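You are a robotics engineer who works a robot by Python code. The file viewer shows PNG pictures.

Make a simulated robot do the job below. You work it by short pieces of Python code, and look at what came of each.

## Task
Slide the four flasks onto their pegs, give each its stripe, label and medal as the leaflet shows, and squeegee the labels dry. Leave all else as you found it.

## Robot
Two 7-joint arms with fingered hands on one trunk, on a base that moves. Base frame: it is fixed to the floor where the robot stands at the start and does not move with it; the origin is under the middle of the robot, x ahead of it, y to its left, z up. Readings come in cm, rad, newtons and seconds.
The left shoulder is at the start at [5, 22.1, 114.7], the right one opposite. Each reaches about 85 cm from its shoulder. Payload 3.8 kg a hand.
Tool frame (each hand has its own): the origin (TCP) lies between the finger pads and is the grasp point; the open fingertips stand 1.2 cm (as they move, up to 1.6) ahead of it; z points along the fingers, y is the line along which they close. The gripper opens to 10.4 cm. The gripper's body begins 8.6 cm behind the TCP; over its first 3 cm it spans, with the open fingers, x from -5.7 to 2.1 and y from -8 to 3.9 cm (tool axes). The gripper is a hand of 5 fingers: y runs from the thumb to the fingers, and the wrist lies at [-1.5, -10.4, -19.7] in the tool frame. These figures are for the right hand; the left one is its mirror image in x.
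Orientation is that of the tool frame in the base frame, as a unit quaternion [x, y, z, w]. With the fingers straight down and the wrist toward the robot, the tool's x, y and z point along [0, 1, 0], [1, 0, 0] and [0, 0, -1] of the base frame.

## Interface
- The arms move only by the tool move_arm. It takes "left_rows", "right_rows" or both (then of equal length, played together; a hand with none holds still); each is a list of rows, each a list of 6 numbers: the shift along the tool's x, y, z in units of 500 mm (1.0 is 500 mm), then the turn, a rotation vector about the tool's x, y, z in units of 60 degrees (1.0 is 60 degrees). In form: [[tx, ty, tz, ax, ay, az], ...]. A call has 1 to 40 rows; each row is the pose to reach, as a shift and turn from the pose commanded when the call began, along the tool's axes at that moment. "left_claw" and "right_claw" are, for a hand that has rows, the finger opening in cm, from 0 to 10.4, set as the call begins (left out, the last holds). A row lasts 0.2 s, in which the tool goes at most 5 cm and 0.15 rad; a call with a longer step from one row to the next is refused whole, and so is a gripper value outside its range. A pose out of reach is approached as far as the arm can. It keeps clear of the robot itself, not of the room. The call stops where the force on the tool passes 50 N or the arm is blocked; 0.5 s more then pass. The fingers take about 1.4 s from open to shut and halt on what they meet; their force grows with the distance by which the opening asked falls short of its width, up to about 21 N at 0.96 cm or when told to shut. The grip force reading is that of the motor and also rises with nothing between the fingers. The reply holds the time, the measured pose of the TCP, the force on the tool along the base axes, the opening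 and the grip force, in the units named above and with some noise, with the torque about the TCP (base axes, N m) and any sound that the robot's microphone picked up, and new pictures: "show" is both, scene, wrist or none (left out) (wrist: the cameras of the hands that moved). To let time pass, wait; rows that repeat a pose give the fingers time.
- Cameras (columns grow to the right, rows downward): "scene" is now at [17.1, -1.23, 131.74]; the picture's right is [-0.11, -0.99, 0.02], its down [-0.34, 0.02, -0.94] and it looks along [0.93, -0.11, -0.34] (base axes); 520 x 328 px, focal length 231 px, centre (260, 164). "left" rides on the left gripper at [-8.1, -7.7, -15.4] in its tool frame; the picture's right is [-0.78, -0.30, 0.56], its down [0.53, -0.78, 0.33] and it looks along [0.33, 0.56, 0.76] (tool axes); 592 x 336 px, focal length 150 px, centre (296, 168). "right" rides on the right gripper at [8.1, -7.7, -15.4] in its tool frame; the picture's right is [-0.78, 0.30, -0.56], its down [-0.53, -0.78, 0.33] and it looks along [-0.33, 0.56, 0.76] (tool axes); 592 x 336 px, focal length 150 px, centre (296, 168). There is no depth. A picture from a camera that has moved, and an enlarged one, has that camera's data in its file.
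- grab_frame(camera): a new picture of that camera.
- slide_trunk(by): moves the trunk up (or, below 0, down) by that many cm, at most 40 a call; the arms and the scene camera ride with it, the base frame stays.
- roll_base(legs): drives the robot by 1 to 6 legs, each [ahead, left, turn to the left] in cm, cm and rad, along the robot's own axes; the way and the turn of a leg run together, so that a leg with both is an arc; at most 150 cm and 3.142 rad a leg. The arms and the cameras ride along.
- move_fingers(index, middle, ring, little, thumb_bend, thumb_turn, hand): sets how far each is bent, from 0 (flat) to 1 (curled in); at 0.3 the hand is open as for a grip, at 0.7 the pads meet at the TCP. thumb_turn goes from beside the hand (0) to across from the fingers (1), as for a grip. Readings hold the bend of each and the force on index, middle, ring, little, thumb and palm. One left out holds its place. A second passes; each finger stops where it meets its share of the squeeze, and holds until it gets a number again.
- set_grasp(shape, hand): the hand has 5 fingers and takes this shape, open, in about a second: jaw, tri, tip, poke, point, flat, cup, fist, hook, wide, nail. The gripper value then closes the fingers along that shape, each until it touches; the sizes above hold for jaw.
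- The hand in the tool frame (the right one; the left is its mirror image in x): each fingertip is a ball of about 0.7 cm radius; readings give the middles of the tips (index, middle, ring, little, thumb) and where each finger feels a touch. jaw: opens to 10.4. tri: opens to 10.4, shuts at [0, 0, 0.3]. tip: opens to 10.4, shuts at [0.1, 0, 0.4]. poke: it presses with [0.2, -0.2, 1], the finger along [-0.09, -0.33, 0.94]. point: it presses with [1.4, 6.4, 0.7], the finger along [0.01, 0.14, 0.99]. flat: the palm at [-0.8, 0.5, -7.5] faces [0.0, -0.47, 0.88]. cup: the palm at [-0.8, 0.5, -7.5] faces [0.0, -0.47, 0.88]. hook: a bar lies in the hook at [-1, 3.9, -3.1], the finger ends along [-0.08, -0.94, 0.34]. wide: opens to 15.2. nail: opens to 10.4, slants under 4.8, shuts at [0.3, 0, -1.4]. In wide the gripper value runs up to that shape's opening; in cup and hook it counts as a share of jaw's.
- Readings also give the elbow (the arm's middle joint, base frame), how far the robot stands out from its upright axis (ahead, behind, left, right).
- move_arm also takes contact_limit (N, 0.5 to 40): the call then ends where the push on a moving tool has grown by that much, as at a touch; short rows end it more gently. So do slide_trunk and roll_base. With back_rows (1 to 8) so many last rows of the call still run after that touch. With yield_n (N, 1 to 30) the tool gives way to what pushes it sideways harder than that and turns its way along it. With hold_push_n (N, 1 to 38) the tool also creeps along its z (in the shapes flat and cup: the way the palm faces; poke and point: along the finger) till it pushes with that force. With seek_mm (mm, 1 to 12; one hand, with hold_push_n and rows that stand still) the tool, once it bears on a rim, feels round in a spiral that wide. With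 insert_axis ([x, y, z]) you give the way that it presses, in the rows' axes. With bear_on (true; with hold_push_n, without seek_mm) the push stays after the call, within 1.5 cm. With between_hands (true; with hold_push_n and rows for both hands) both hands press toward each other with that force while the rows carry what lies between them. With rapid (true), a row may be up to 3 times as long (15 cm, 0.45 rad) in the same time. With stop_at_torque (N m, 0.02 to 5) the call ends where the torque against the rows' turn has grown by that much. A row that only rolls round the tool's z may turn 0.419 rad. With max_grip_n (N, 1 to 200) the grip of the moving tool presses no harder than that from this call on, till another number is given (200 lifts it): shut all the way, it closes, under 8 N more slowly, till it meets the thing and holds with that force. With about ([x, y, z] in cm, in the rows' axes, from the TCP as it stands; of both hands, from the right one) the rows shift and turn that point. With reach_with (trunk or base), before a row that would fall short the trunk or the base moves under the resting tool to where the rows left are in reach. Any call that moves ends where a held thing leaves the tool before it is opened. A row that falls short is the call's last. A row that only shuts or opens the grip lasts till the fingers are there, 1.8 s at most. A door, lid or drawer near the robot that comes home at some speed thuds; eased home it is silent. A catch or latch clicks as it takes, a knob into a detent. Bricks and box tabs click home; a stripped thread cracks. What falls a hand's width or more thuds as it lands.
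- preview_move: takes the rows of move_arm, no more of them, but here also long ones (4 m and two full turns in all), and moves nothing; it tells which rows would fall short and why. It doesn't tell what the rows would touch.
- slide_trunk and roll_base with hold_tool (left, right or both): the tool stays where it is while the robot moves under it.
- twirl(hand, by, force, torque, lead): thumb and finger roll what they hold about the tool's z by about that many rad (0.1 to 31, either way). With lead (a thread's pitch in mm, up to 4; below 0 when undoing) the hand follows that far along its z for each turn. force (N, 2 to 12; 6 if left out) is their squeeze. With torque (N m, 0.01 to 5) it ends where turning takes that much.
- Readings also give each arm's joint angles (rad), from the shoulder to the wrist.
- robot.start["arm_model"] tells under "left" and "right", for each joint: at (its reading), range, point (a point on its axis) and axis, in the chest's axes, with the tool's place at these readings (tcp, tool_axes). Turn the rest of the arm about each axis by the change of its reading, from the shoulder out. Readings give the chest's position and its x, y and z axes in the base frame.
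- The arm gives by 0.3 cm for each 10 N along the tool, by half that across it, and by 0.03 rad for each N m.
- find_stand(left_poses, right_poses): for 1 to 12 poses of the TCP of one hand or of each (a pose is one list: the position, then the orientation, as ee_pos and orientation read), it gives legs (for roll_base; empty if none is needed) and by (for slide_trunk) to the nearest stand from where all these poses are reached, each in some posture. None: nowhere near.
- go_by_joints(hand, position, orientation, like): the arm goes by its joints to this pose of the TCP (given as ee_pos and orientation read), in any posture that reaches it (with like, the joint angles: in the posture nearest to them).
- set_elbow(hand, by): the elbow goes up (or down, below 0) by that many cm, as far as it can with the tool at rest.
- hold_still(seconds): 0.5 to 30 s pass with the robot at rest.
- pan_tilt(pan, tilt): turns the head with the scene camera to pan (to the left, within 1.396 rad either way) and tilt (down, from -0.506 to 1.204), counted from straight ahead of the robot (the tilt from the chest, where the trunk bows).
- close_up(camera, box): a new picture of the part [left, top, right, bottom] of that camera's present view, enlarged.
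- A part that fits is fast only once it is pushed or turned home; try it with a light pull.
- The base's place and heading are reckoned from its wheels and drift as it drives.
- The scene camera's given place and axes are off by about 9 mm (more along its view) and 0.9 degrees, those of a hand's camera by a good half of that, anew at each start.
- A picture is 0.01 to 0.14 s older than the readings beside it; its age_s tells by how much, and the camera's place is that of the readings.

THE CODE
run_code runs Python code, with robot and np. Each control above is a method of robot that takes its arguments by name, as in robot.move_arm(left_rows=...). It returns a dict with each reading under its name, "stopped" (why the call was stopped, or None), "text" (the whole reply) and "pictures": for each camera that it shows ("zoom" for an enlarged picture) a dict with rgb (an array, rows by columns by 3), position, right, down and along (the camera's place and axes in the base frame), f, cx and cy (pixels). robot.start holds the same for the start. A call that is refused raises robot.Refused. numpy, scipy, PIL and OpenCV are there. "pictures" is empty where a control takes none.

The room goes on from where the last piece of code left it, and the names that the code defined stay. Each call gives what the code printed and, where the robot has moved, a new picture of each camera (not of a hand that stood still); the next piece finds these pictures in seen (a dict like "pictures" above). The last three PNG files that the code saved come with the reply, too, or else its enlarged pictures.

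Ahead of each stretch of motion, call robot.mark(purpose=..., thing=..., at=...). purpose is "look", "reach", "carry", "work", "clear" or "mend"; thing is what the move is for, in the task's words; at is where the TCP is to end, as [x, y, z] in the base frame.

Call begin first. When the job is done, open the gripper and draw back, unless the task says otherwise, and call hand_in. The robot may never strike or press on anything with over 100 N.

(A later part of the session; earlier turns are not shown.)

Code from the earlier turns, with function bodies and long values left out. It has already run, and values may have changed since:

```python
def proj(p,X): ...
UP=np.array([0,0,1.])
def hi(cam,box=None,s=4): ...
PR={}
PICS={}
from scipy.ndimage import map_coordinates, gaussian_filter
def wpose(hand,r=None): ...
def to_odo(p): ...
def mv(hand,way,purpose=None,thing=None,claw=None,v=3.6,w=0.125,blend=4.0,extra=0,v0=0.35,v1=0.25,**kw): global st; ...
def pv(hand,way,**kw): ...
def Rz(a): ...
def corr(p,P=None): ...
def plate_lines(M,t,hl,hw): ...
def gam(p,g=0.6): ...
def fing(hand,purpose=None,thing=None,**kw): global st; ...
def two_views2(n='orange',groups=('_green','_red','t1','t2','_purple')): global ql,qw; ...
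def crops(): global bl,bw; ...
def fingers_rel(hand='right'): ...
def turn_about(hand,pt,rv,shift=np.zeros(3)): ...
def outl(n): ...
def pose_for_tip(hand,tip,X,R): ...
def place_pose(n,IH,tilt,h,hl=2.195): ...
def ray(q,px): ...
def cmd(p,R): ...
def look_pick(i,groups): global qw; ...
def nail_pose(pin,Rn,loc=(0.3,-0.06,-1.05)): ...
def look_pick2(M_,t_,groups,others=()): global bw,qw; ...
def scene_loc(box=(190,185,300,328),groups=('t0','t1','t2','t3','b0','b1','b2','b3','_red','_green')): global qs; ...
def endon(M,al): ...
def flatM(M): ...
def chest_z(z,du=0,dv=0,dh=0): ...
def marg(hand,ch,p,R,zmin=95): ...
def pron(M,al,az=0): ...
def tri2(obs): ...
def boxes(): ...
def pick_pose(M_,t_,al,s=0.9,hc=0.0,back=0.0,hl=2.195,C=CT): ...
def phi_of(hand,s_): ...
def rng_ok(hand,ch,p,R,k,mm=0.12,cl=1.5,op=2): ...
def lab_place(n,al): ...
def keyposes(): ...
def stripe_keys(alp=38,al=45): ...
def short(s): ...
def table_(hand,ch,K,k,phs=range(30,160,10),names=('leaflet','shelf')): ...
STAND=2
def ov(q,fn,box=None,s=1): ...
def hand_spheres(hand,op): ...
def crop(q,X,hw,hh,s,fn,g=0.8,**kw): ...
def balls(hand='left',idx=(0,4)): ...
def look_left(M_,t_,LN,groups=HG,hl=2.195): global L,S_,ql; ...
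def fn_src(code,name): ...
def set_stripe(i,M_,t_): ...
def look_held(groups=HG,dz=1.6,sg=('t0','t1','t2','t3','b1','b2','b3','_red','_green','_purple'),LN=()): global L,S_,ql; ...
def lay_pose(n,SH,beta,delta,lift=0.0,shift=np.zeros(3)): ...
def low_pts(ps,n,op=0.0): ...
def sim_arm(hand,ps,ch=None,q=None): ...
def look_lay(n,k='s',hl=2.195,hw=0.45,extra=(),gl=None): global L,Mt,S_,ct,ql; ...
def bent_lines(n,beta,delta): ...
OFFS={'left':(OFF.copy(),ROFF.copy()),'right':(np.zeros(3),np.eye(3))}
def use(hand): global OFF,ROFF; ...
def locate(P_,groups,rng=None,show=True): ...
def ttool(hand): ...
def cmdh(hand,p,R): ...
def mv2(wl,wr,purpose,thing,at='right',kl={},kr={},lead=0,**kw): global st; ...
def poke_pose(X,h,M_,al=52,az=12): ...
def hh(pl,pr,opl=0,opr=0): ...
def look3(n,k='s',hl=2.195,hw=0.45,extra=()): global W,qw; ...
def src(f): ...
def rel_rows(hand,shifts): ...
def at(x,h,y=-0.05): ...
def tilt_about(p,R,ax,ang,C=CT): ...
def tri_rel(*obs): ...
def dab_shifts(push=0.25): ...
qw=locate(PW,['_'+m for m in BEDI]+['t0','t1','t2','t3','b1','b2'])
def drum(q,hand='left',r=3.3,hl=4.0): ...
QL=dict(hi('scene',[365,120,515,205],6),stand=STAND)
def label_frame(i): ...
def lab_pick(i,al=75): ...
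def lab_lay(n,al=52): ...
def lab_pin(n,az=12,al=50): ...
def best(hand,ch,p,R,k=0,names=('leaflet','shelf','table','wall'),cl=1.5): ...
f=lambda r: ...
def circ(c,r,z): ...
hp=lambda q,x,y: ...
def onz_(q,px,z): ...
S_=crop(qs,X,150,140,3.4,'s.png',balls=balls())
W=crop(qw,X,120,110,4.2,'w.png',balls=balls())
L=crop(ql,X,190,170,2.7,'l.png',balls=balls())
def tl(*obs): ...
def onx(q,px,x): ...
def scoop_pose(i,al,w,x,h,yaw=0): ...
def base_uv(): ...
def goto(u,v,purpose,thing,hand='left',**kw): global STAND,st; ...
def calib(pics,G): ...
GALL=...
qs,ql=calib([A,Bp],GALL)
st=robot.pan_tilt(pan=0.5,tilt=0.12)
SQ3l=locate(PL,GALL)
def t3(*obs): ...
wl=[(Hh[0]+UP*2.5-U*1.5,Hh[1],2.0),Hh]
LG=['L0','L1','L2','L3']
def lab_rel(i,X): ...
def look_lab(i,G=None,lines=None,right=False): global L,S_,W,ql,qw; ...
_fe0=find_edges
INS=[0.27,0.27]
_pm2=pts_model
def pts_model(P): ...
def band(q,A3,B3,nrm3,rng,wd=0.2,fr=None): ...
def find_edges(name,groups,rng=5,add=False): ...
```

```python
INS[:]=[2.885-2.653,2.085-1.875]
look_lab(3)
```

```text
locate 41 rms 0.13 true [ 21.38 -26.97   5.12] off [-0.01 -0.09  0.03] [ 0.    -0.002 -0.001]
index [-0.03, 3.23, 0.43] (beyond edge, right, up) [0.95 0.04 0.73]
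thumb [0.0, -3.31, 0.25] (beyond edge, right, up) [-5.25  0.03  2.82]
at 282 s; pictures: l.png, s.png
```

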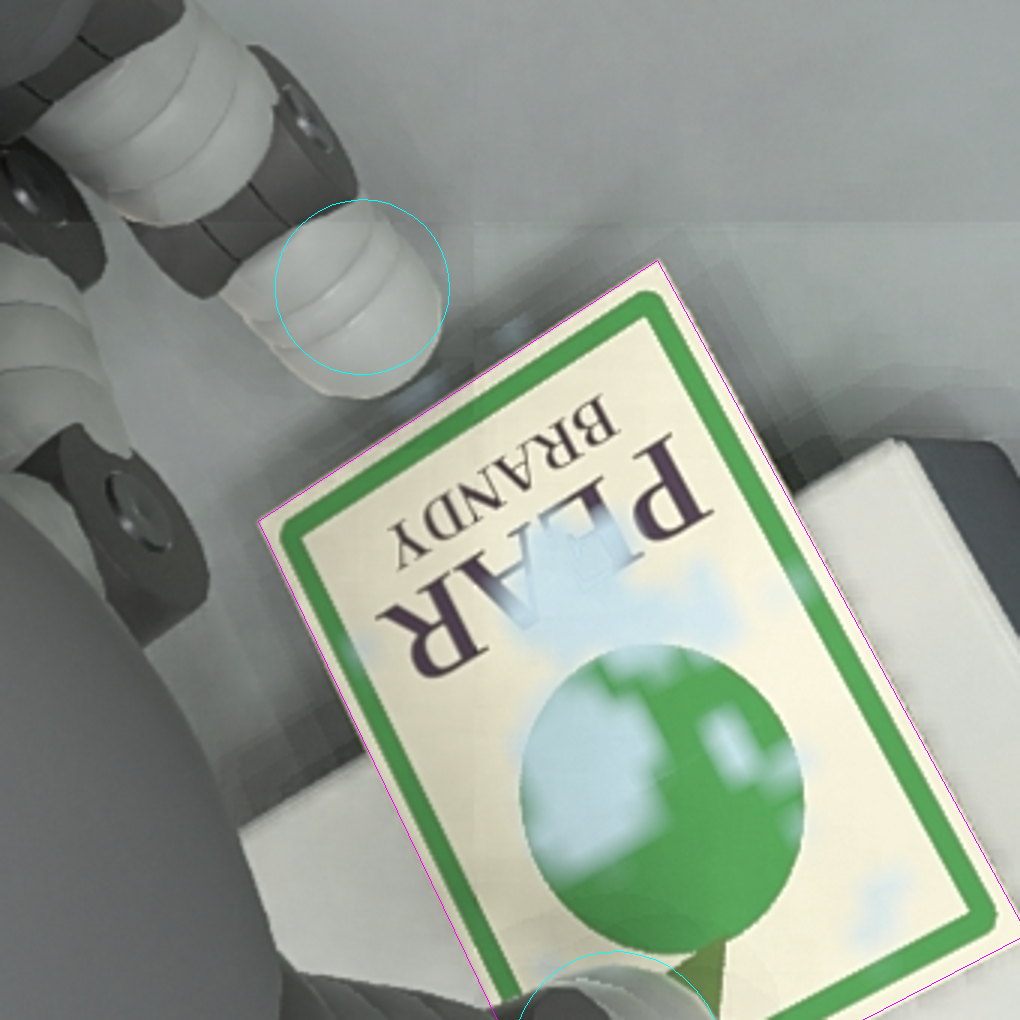

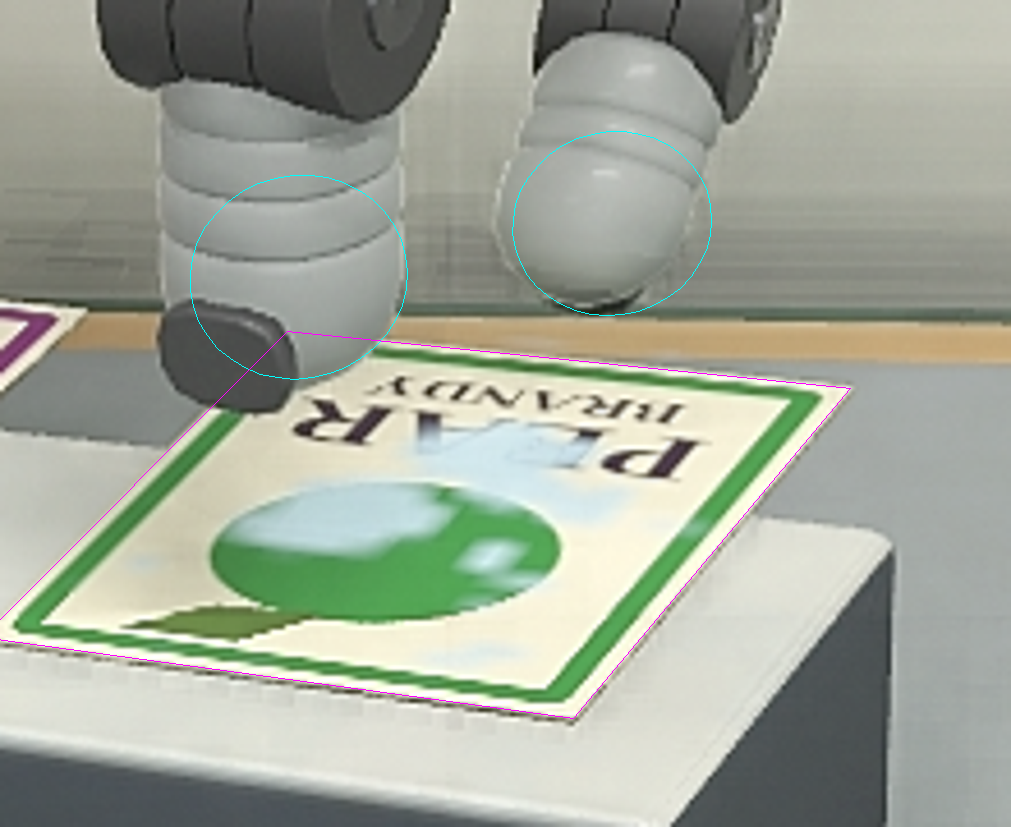

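```python
def tl3(i,*obs): X=tri2([(q,m(*x)) for q,m,x in obs]); p,R=ttool('left'); print(lab_rel(i,X),'tool',(R.T@(X-p)).round(2)); return X
tl3(3,(ql,L,(358,316)),(qs,S_,(594,213))); tl3(3,(ql,L,(303,118)),(qs,S_,(762,20)))
zc=label_frame(3)[1][2]
print([lab_rel(3,onz_(ql,L(*x),zc)) for x in ((363,755),(795,497),(895,440))],[lab_rel(3,onz_(qs,S_(*x),zc)) for x in ((100,750),(600,815))])
print('thumb nail low',lab_rel(3,tri2([(ql,L(610,1040)),(qs,S_(285,290))])))
```

```text
[ 0.71 -0.02  0.92] tool [0.03 2.95 0.33]
[1.87 0.81 2.1 ] tool [-0.8   3.71 -1.15]
[array([-2.15, -2.15, -0.  ]), array([-2.17,  2.14, -0.  ]), array([-2.19,  3.04, -0.  ])] [array([-7.19, -0.63, -0.  ]), array([-7.08,  2.71, -0.  ])]
thumb nail low [-5.11 -0.08  2.64]
at 282 s; pictures: none, as the robot has not moved
```

```python
def ball_pose(i,al,x,h,tip,y=0.0,yaw=0):
    M_,c=label_frame(i); R=Rz(np.radians(yaw))@endon(M_,al); X=c+M_[:,0]*(2.885+x)+M_[:,1]*y+UP*h
    return cmdh('left',X-R@np.array(tip),R)
TIP5=[0.02,2.96,0.33]
PATH=[(74,0.95,0.3),(73.5,0.85,-0.5),(71.5,0.35,-1.0),(70.5,-0.1,-1.12),(70.5,-0.28,-0.45),(71,-0.55,0.05)]
wl=[(*ball_pose(3,*a,TIP5),0.15) for a in PATH]
ps=pv('left',wl,v=0.35,v0=0.6,v1=0.5); qq=sim_arm('left',ps)
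print([lab_rel(3,a+OFFS['left'][0]+b@np.array([0,-3.25,0.25]))[2] for a,b in ps])
```

```text
12 rows: every row is in reach
end q [ 2.18  0.2  -1.34  0.64  1.4  -1.61  0.23] min margins [0.78 0.56 1.22 0.53 1.46 0.4  2.77] err 0.0
arm clearance {'orange': (3.9, 6, 2), 'green': (5.6, 4, 2)}
[np.float64(2.55), np.float64(2.22), np.float64(1.89), np.float64(1.57), np.float64(1.29), np.float64(1.13), np.float64(1.05), np.float64(1.14), np.float64(1.46), np.float64(1.77), np.float64(1.99), np.float64(2.15)]
at 282 s; pictures: scene
```

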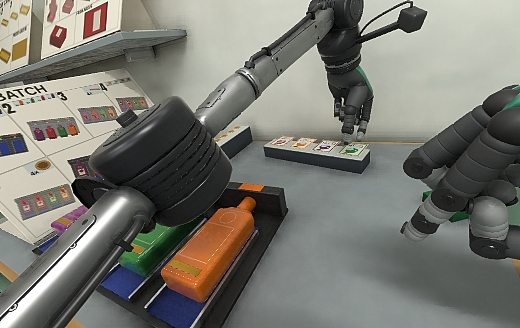

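```python
mv('left',wl[:4],'reach','pear label',v=0.4,v0=0.6,v1=0.4)
def balls(hand='left',idx=(0,4)):
    p,R=ttool(hand); o={0:np.array([0.05,-0.27,-0.1]),4:np.zeros(3)} if hand=='left' else {0:0,4:0}
    return [(p+R@(np.array(st[hand+'_fingertips'][i])+o[i]),0.7) for i in idx]
look_lab(3); print(lab_rel(3,balls()[0][0]))
```

```text
t=284.2 stop=None left rk=[ 20.63 -26.76   3.29] F=[0.5, 0.2, -0.3] T=[-0.03, 0.01, 0.0] w=4.9 gf=0.1 ff=[0.1, 0.0, 0.0, 0.0, 0.1, 0.0] el=[ 57. -29. 104.] q=[2.169, 0.18, -1.381, 0.602, 1.44, -1.578, 0.208]
   | left joints allow a turn about the tool's z of: [0.349, -0.698]
   rows 8 err [-0.01 -0.05  0.11] [-0.002 -0.002 -0.006]
locate 36 rms 0.15 true [ 20.75 -26.82   3.25] off [ 0.12 -0.06 -0.03] [ 0.002 -0.003 -0.001]
index [-0.03, 3.23, 0.43] (beyond edge, right, up) [ 0.25  0.06 -1.25]
thumb [0.0, -3.31, 0.25] (beyond edge, right, up) [-5.86 -0.    1.08]
[ 0.03  0.01 -1.06]
at 284 s; pictures: scene, left, l.png, s.png
```

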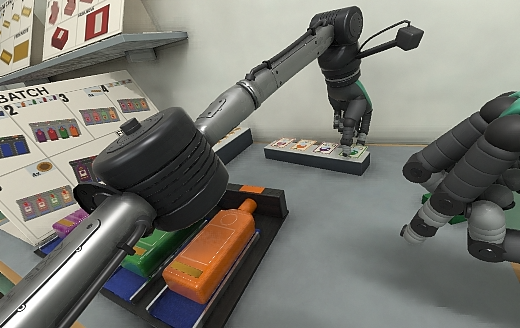

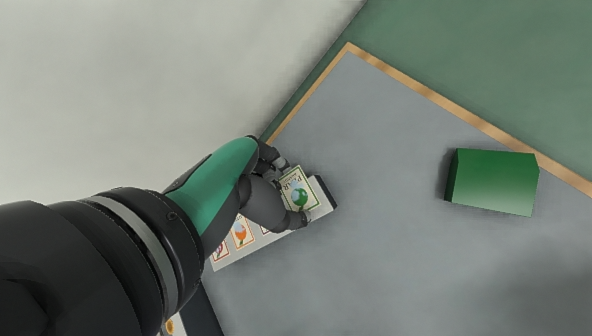

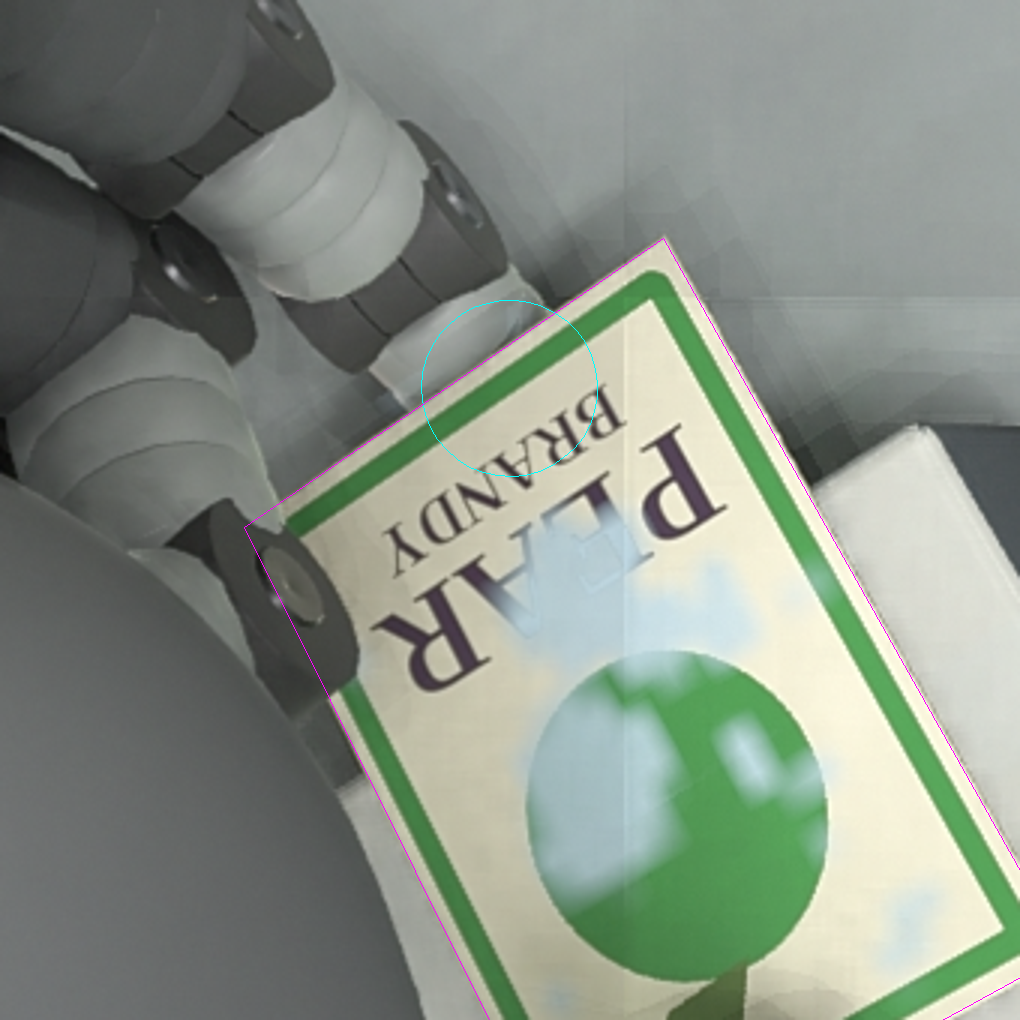

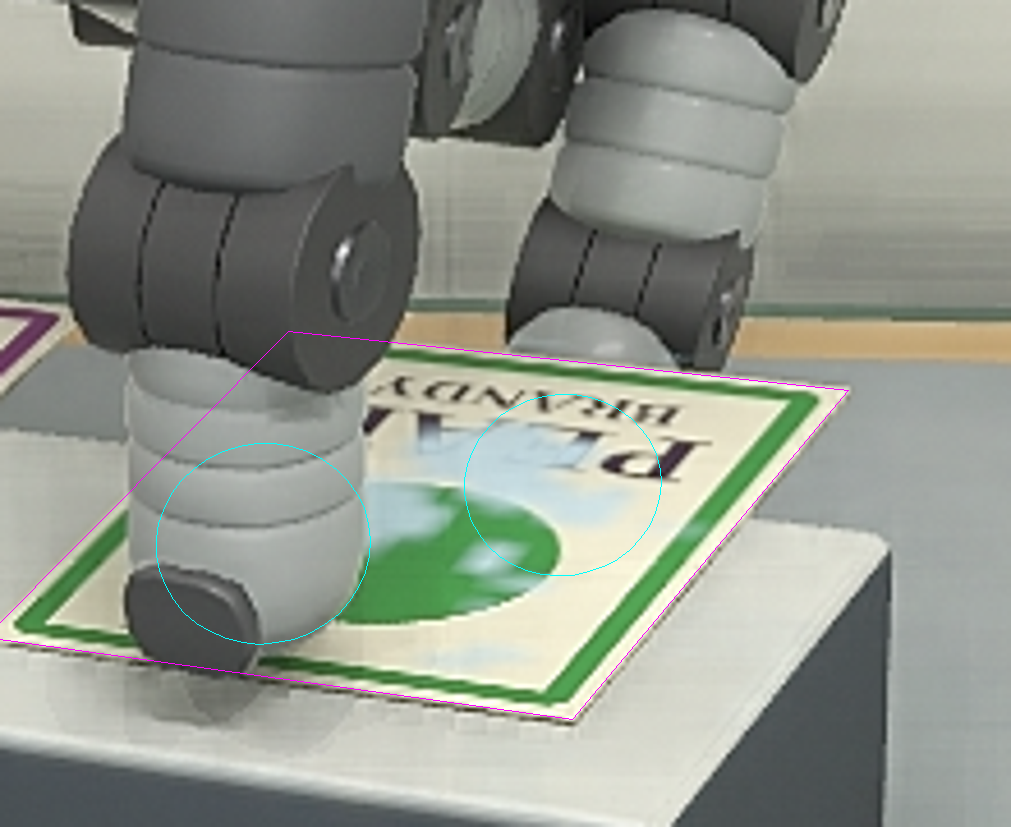

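```python
wl=[(*ball_pose(3,*a,TIP5),0.15) for a in [(70.5,-0.18,-0.98),(70.5,-0.34,-0.45),(71,-0.62,0.1)]]
mv('left',wl,'work','pear label',v=0.35,v0=0.6,v1=0.4)
look_lab(3,G=['L0','L1','L2']); print(lab_rel(3,balls()[0][0]))
```

```text
t=285.6 stop=None left rk=[ 19.88 -26.66   4.48] F=[-0.4, 0.5, 0.1] T=[-0.01, 0.0, 0.02] w=4.9 gf=0.0 ff=[0.1, 0.1, 0.0, 0.1, 0.0, 0.0] el=[ 56. -28. 104.] q=[2.183, 0.204, -1.372, 0.651, 1.44, -1.604, 0.239]
   | left joints allow a turn about the tool's z of: [0.349, -0.698]
   rows 5 err [-0.11 -0.04  0.04] [-0.001  0.004  0.006]
locate 18 rms 0.16 true [ 20.1  -26.72   4.35] off [ 0.22 -0.06 -0.12] [ 0.001  0.001 -0.003]
index [-0.03, 3.23, 0.43] (beyond edge, right, up) [-0.42  0.08 -0.16]
thumb [0.0, -3.31, 0.25] (beyond edge, right, up) [-6.52  0.07  2.19]
[-0.64  0.03  0.03]
at 286 s; pictures: scene, left, l.png, s.png
```

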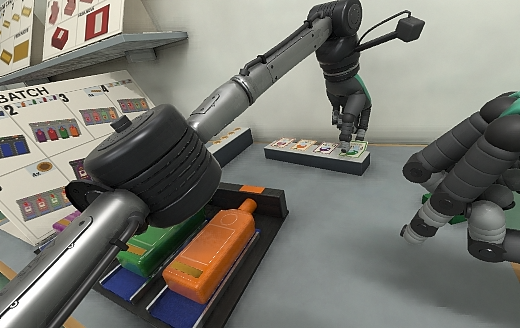

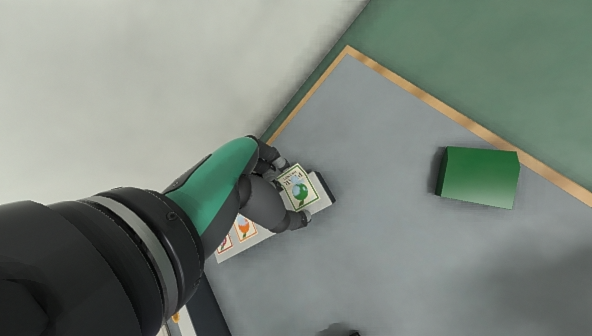

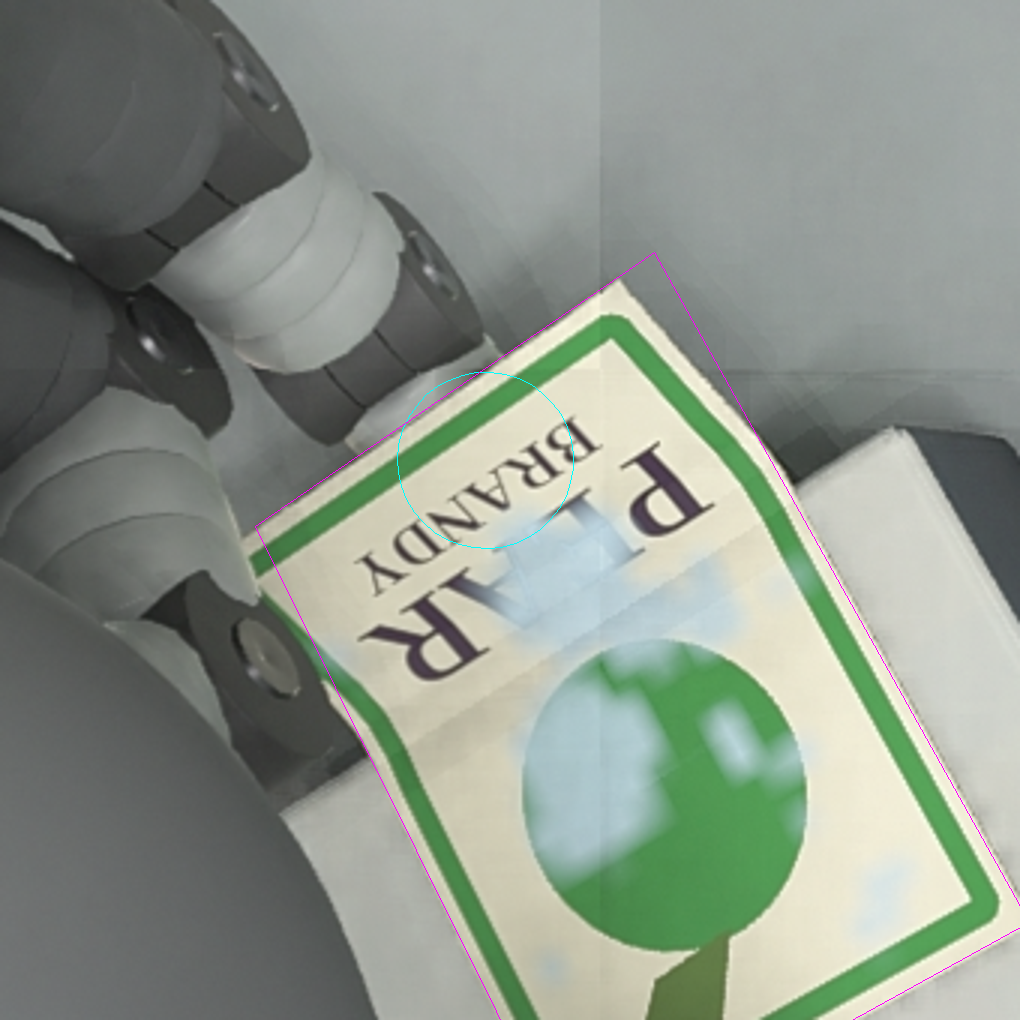

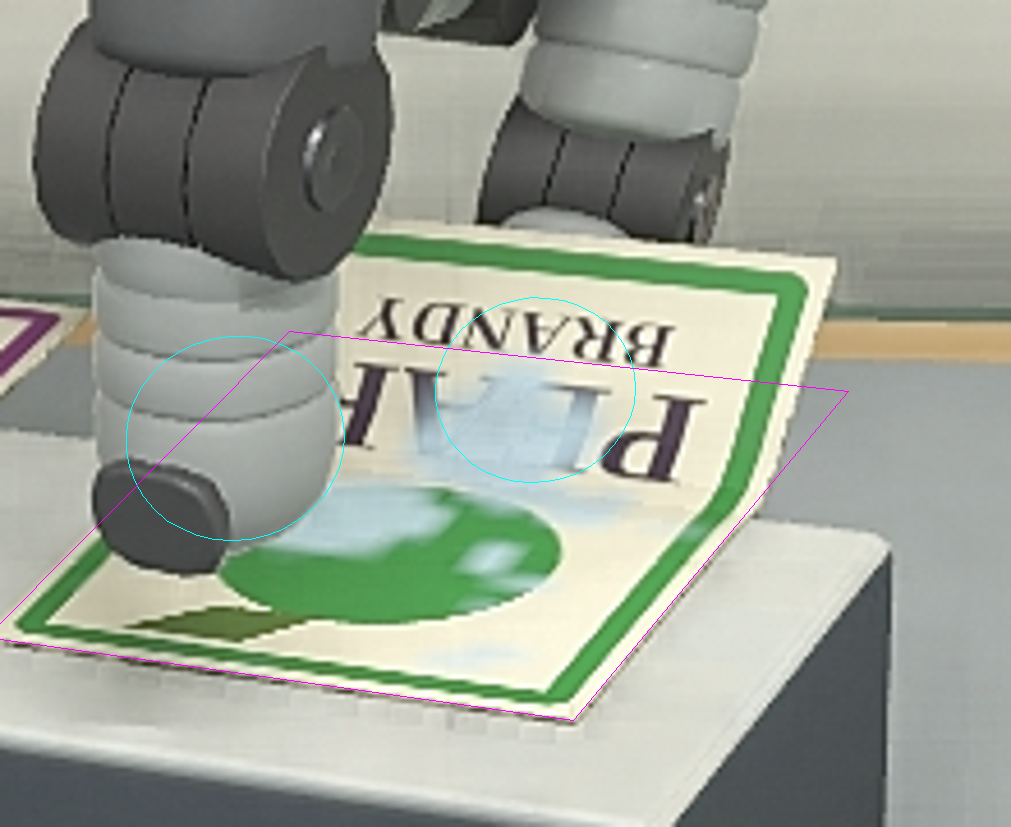

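```python
tl3(3,(ql,L,(620,280)),(qs,S_,(836,258)))
def tipw(w): return [0.02,w/2+0.5,0.33]
robot.mark(purpose='reach',thing='pear label',at=[float(x) for x in to_odo(ball_pose(3,76,-0.92,0.76,tipw(0))[0]).round(1)])
for w_,al,x_,h_ in ((4.2,72.5,-0.3,0.1),(2.7,74.5,-0.3,0.2),(1.3,76,-0.38,0.45)):
    mv('left',[ball_pose(3,al,x_,h_,tipw(w_))],claw=w_,v=0.9,v0=1,v1=1,max_grip_n=200); print(st['left_fingertips'][0],lab_rel(3,balls()[0][0]))
look_lab(3,G=['L0','L1','L2']); print(lab_rel(3,balls()[0][0]))
```

```text
[-0.42  2.12  1.24] tool [-2.07  2.76 -0.88]
t=286.2 stop=None left rk=[ 20.73 -26.74   4.23] F=[-0.6, 0.2, -0.2] T=[0.03, -0.01, -0.01] w=4.04 gf=0.0 ff=[0.1, 0.0, 0.0, 0.0, 0.0, 0.0] el=[ 56. -28. 104.] q=[2.175, 0.22, -1.368, 0.681, 1.426, -1.566, 0.243]
   | left joints allow a turn about the tool's z of: [0.349, -0.698]
   rows 1 err [ 0.22  0.02 -0.12] [ 0.003 -0.002 -0.007]
[-0.05, 2.63, 0.47] [-0.33 -0.04  0.02]
t=286.9 stop=None left rk=[ 21.25 -26.88   4.26] F=[-0.8, 0.4, -0.4] T=[0.04, 0.03, -0.01] w=2.84 gf=0.1 ff=[0.0, 0.0, 0.0, 0.0, 0.0, 0.0] el=[ 56. -27. 104.] q=[2.169, 0.236, -1.365, 0.712, 1.415, -1.536, 0.267]
   | left joints allow a turn about the tool's z of: [0.524, -0.873]
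   rows 1 err [0.07 0.03 0.09] [0.001 0.    0.003]
[0.01, 1.96, 0.42] [-0.39 -0.09  0.35]
t=287.6 stop=None left rk=[ 21.57 -27.06   4.18] F=[0.2, 0.0, -0.2] T=[-0.01, -0.01, -0.02] w=1.88 gf=1.1 ff=[0.0, 0.0, 0.0, 0.1, 0.0, 0.0] el=[ 56. -27. 104.] q=[2.162, 0.25, -1.361, 0.737, 1.405, -1.506, 0.278]
   | left joints allow a turn about the tool's z of: [0.524, -0.873]
   rows 1 err [-0.18 -0.02 -0.02] [-0.001 -0.005  0.   ]
[-0.13, 1.49, 0.44] [-0.48  0.16  0.41]
locate 38 rms 0.19 true [ 21.75 -27.15   4.16] off [ 0.18 -0.09 -0.01] [-0.001  0.    -0.   ]
index [-0.13, 1.49, 0.44] (beyond edge, right, up) [-0.27  0.24  0.36]
thumb [0.04, -1.75, 0.29] (beyond edge, right, up) [-3.38  0.08  1.27]
[-0.51  0.19  0.52]
at 288 s; pictures: scene, left, l.png, s.png
```

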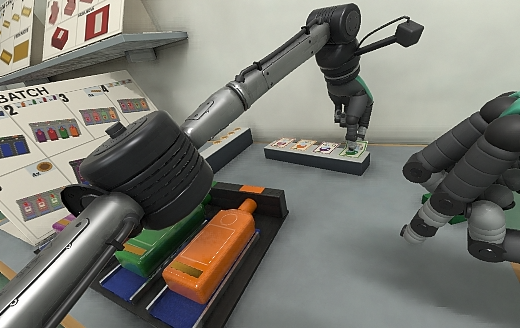

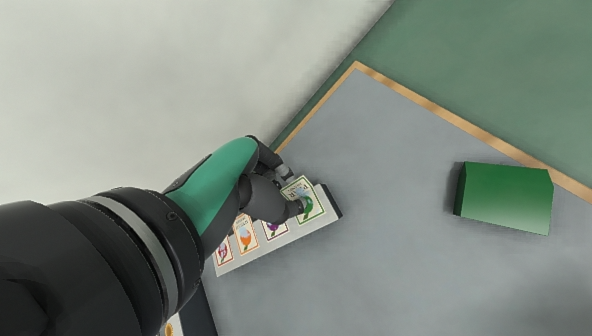

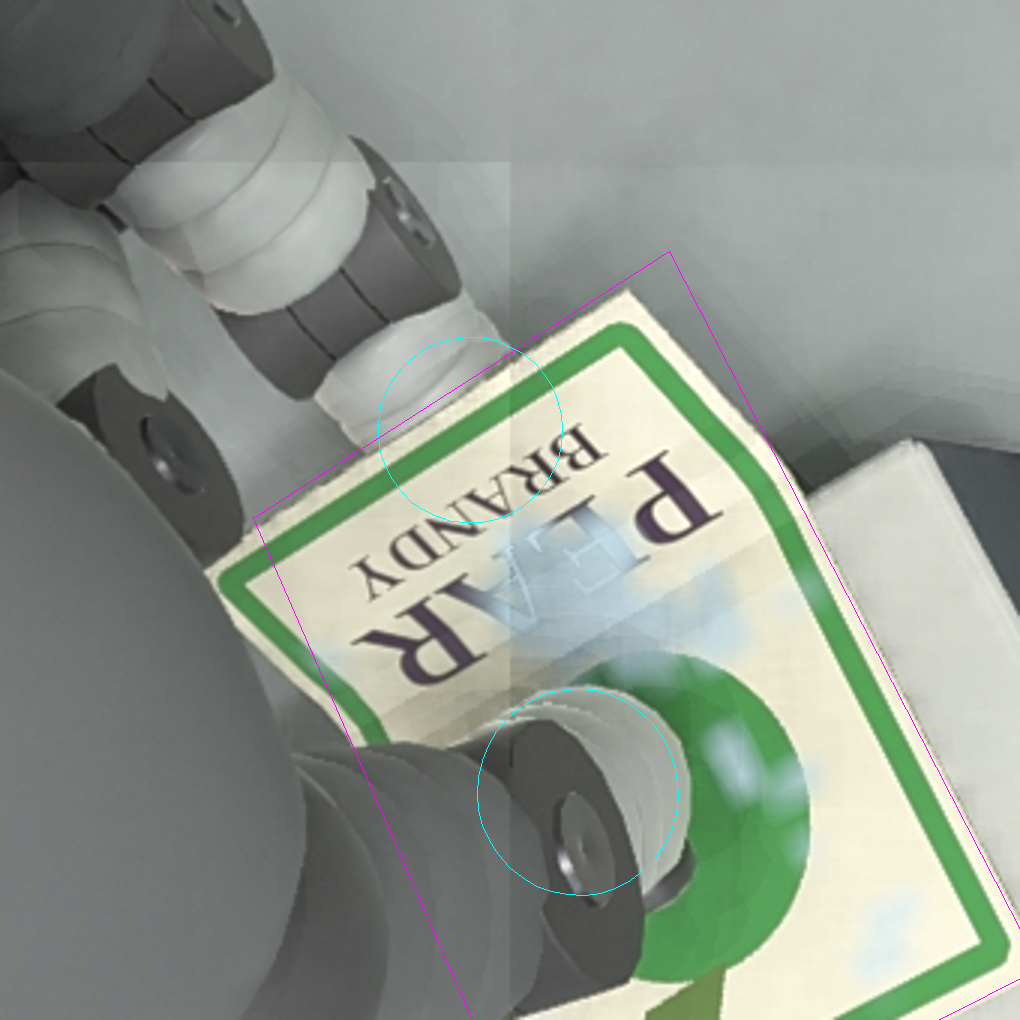

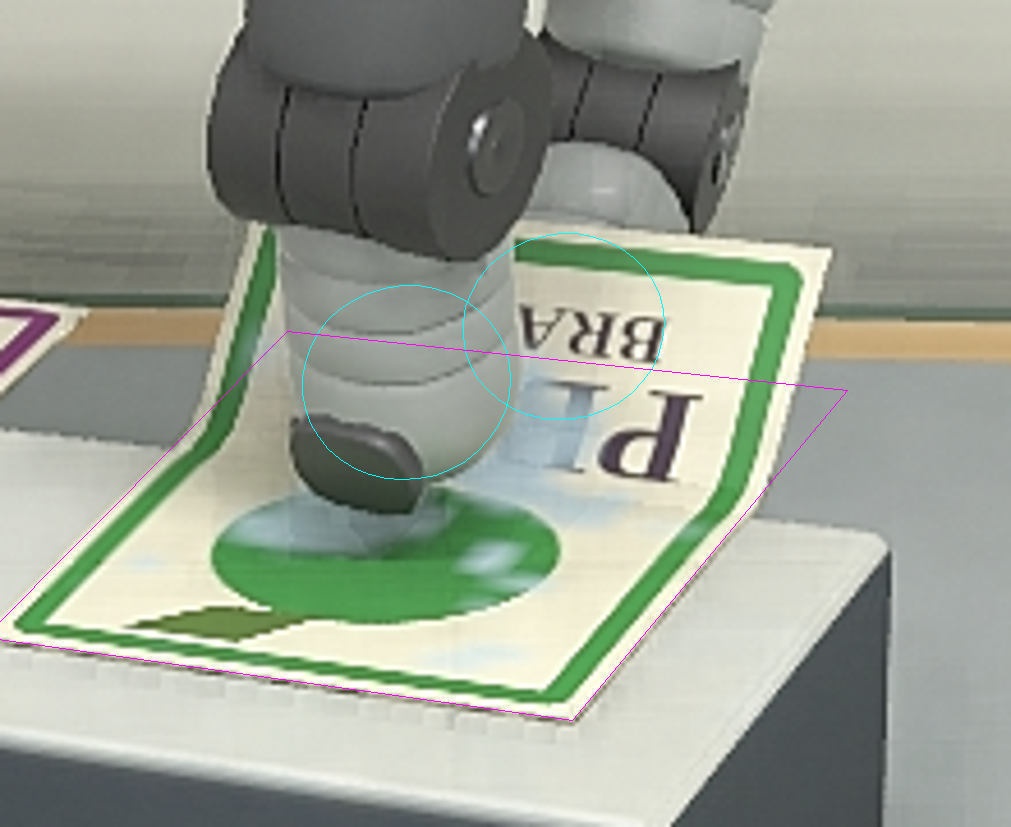

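```python
M_,c=label_frame(3); p,R=wpose('left')
mv('left',[(p+M_[:,0]*0.25-M_[:,1]*0.12+UP*0.08,R)],claw=0,v=0.09,v0=1,v1=1,max_grip_n=4,extra=1)
look_lab(3,G=['L0','L1','L2']); print(lab_rel(3,balls()[0][0]),st['left_finger forces'])
```

```text
t=289.6 stop=None left rk=[ 21.83 -26.95   4.26] F=[0.7, -1.6, 1.4] T=[0.02, 0.02, 0.0] w=0.0 gf=4.5 ff=[4.7, 0.0, 0.1, 0.1, 4.4, 0.1] el=[ 56. -27. 104.] q=[2.164, 0.237, -1.36, 0.71, 1.405, -1.504, 0.264]
   | left_touch: [[-0.23, -0.06, 0.45], -, -, -, [-0.05, -0.06, 0.34]]
   | left joints allow a turn about the tool's z of: [0.349, -0.698]
   rows 5 err [-0.01  0.05 -0.  ] [ 0. -0.  0.]
locate 43 rms 0.2 true [ 21.97 -27.08   4.29] off [ 0.14 -0.14  0.03] [-0.002 -0.003  0.   ]
index [-0.28, 0.37, 0.37] (beyond edge, right, up) [-1.14  0.29  0.82]
thumb [-0.08, -0.68, 0.34] (beyond edge, right, up) [-2.15  0.09  1.09]
[-1.38  0.24  0.98] [4.7, 0.0, 0.1, 0.1, 4.4, 0.1]
at 290 s; pictures: scene, left, l.png, s.png
```

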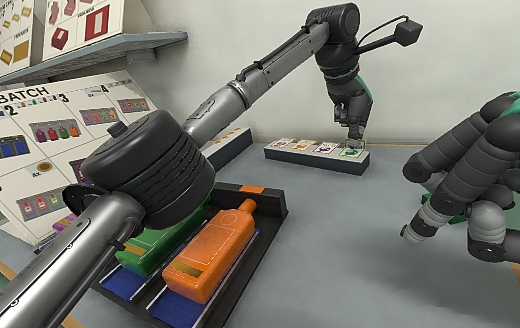

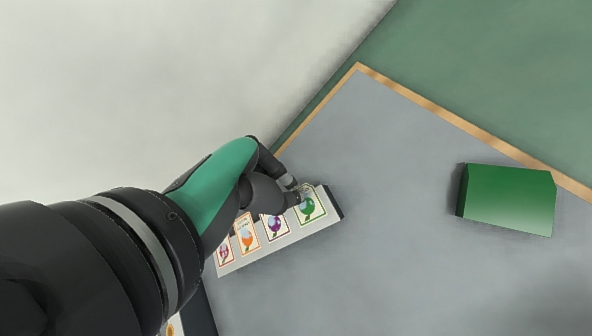

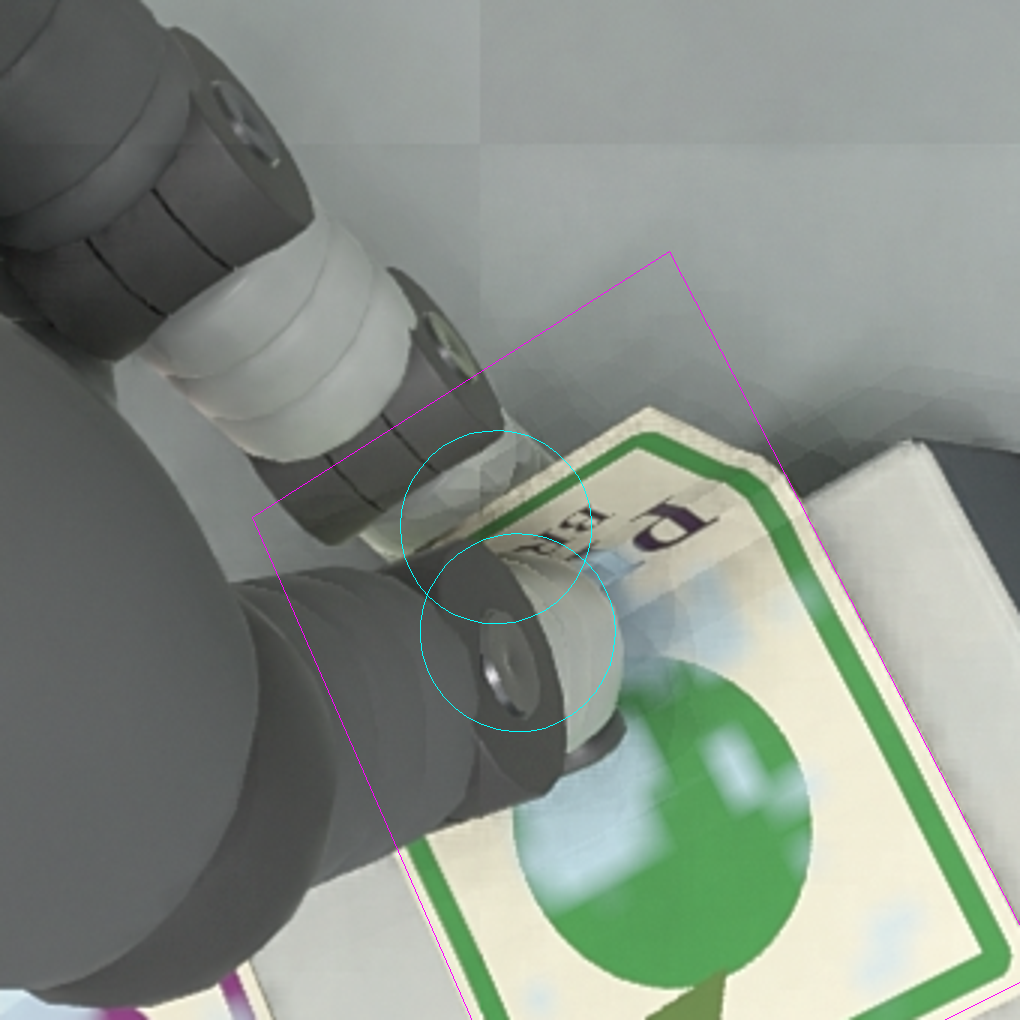

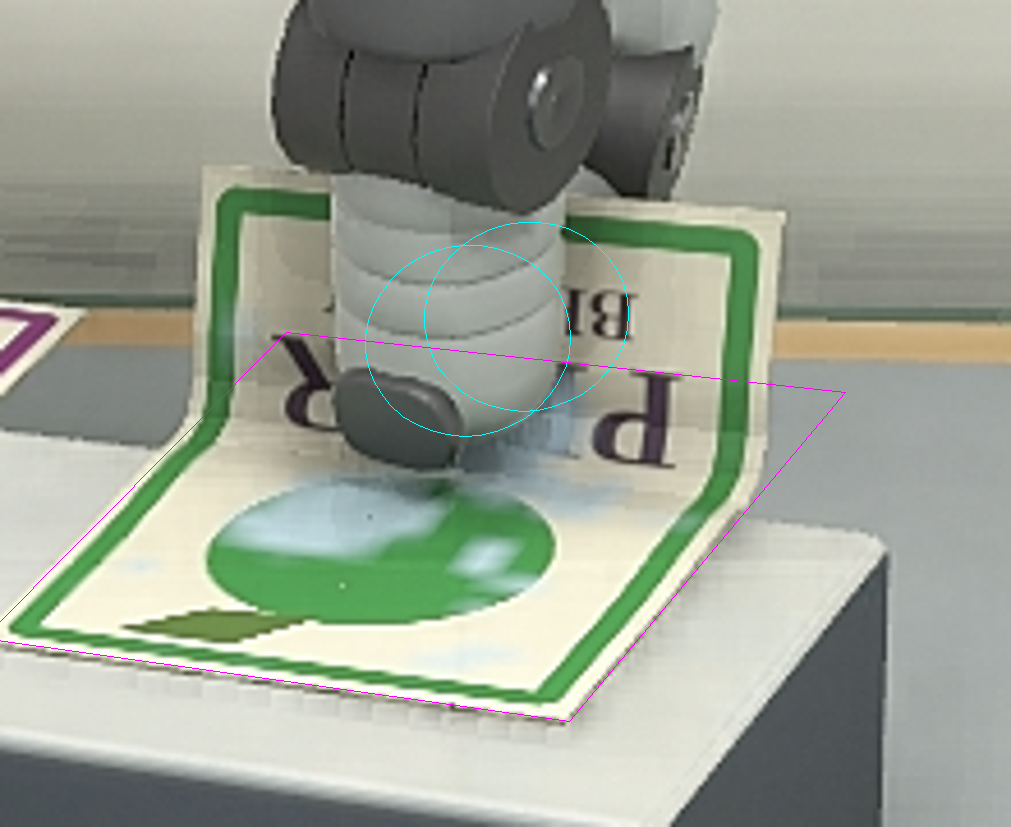

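```python
p,R=wpose('left')
def peel_way(M_,p,R): return [(p+M_[:,0]*a+UP*b,R,0.3) for a,b in ((-0.17,0.75),(-0.9,1.66),(-1.5,2.7),(-2.3,3.8),(-2.7,5.3))]
mv('left',peel_way(M_,p,R),'carry','pear label',v=0.8,v0=0.3)
def look_heldlab(G):
    global ql,L,S_
    PL=dict(hi('left',[200,60,480,336],6),stand=STAND); ql=locate(PL,G)
    scene_loc((100,60,420,260),GALL[:16]+G)
    p,R=ttool('left'); X=p+R@[0,0,2.3]
    L=crop(ql,X,170,170,3,'l.png'); S_=crop(qs,X,120,120,4,'s.png')
look_heldlab(['L0','L1','L2','t2','t3'])
```

```text
t=292.1 stop=None left rk=[ 19.16 -26.47   9.67] F=[-0.3, -0.4, 0.2] T=[-0.04, 0.01, 0.0] w=0.0 gf=4.0 ff=[4.6, 0.0, 0.1, 0.0, 4.3, 0.0] el=[ 55. -26. 106.] q=[2.238, 0.291, -1.316, 0.806, 1.412, -1.614, 0.307]
   | left_touch: [[-0.08, -0.07, 0.34], -, -, -, [-0.14, -0.07, 0.4]]
   | left joints allow a turn about the tool's z of: [0.524, -0.873]
   rows 10 err [-0.03 -0.11  0.11] [ 0. -0.  0.]
locate 33 rms 0.16 true [ 19.29 -26.48   9.6 ] off [ 0.13 -0.01 -0.07] [-0.001  0.     0.001]
at 292 s; pictures: scene, left, l.png, s.png
```

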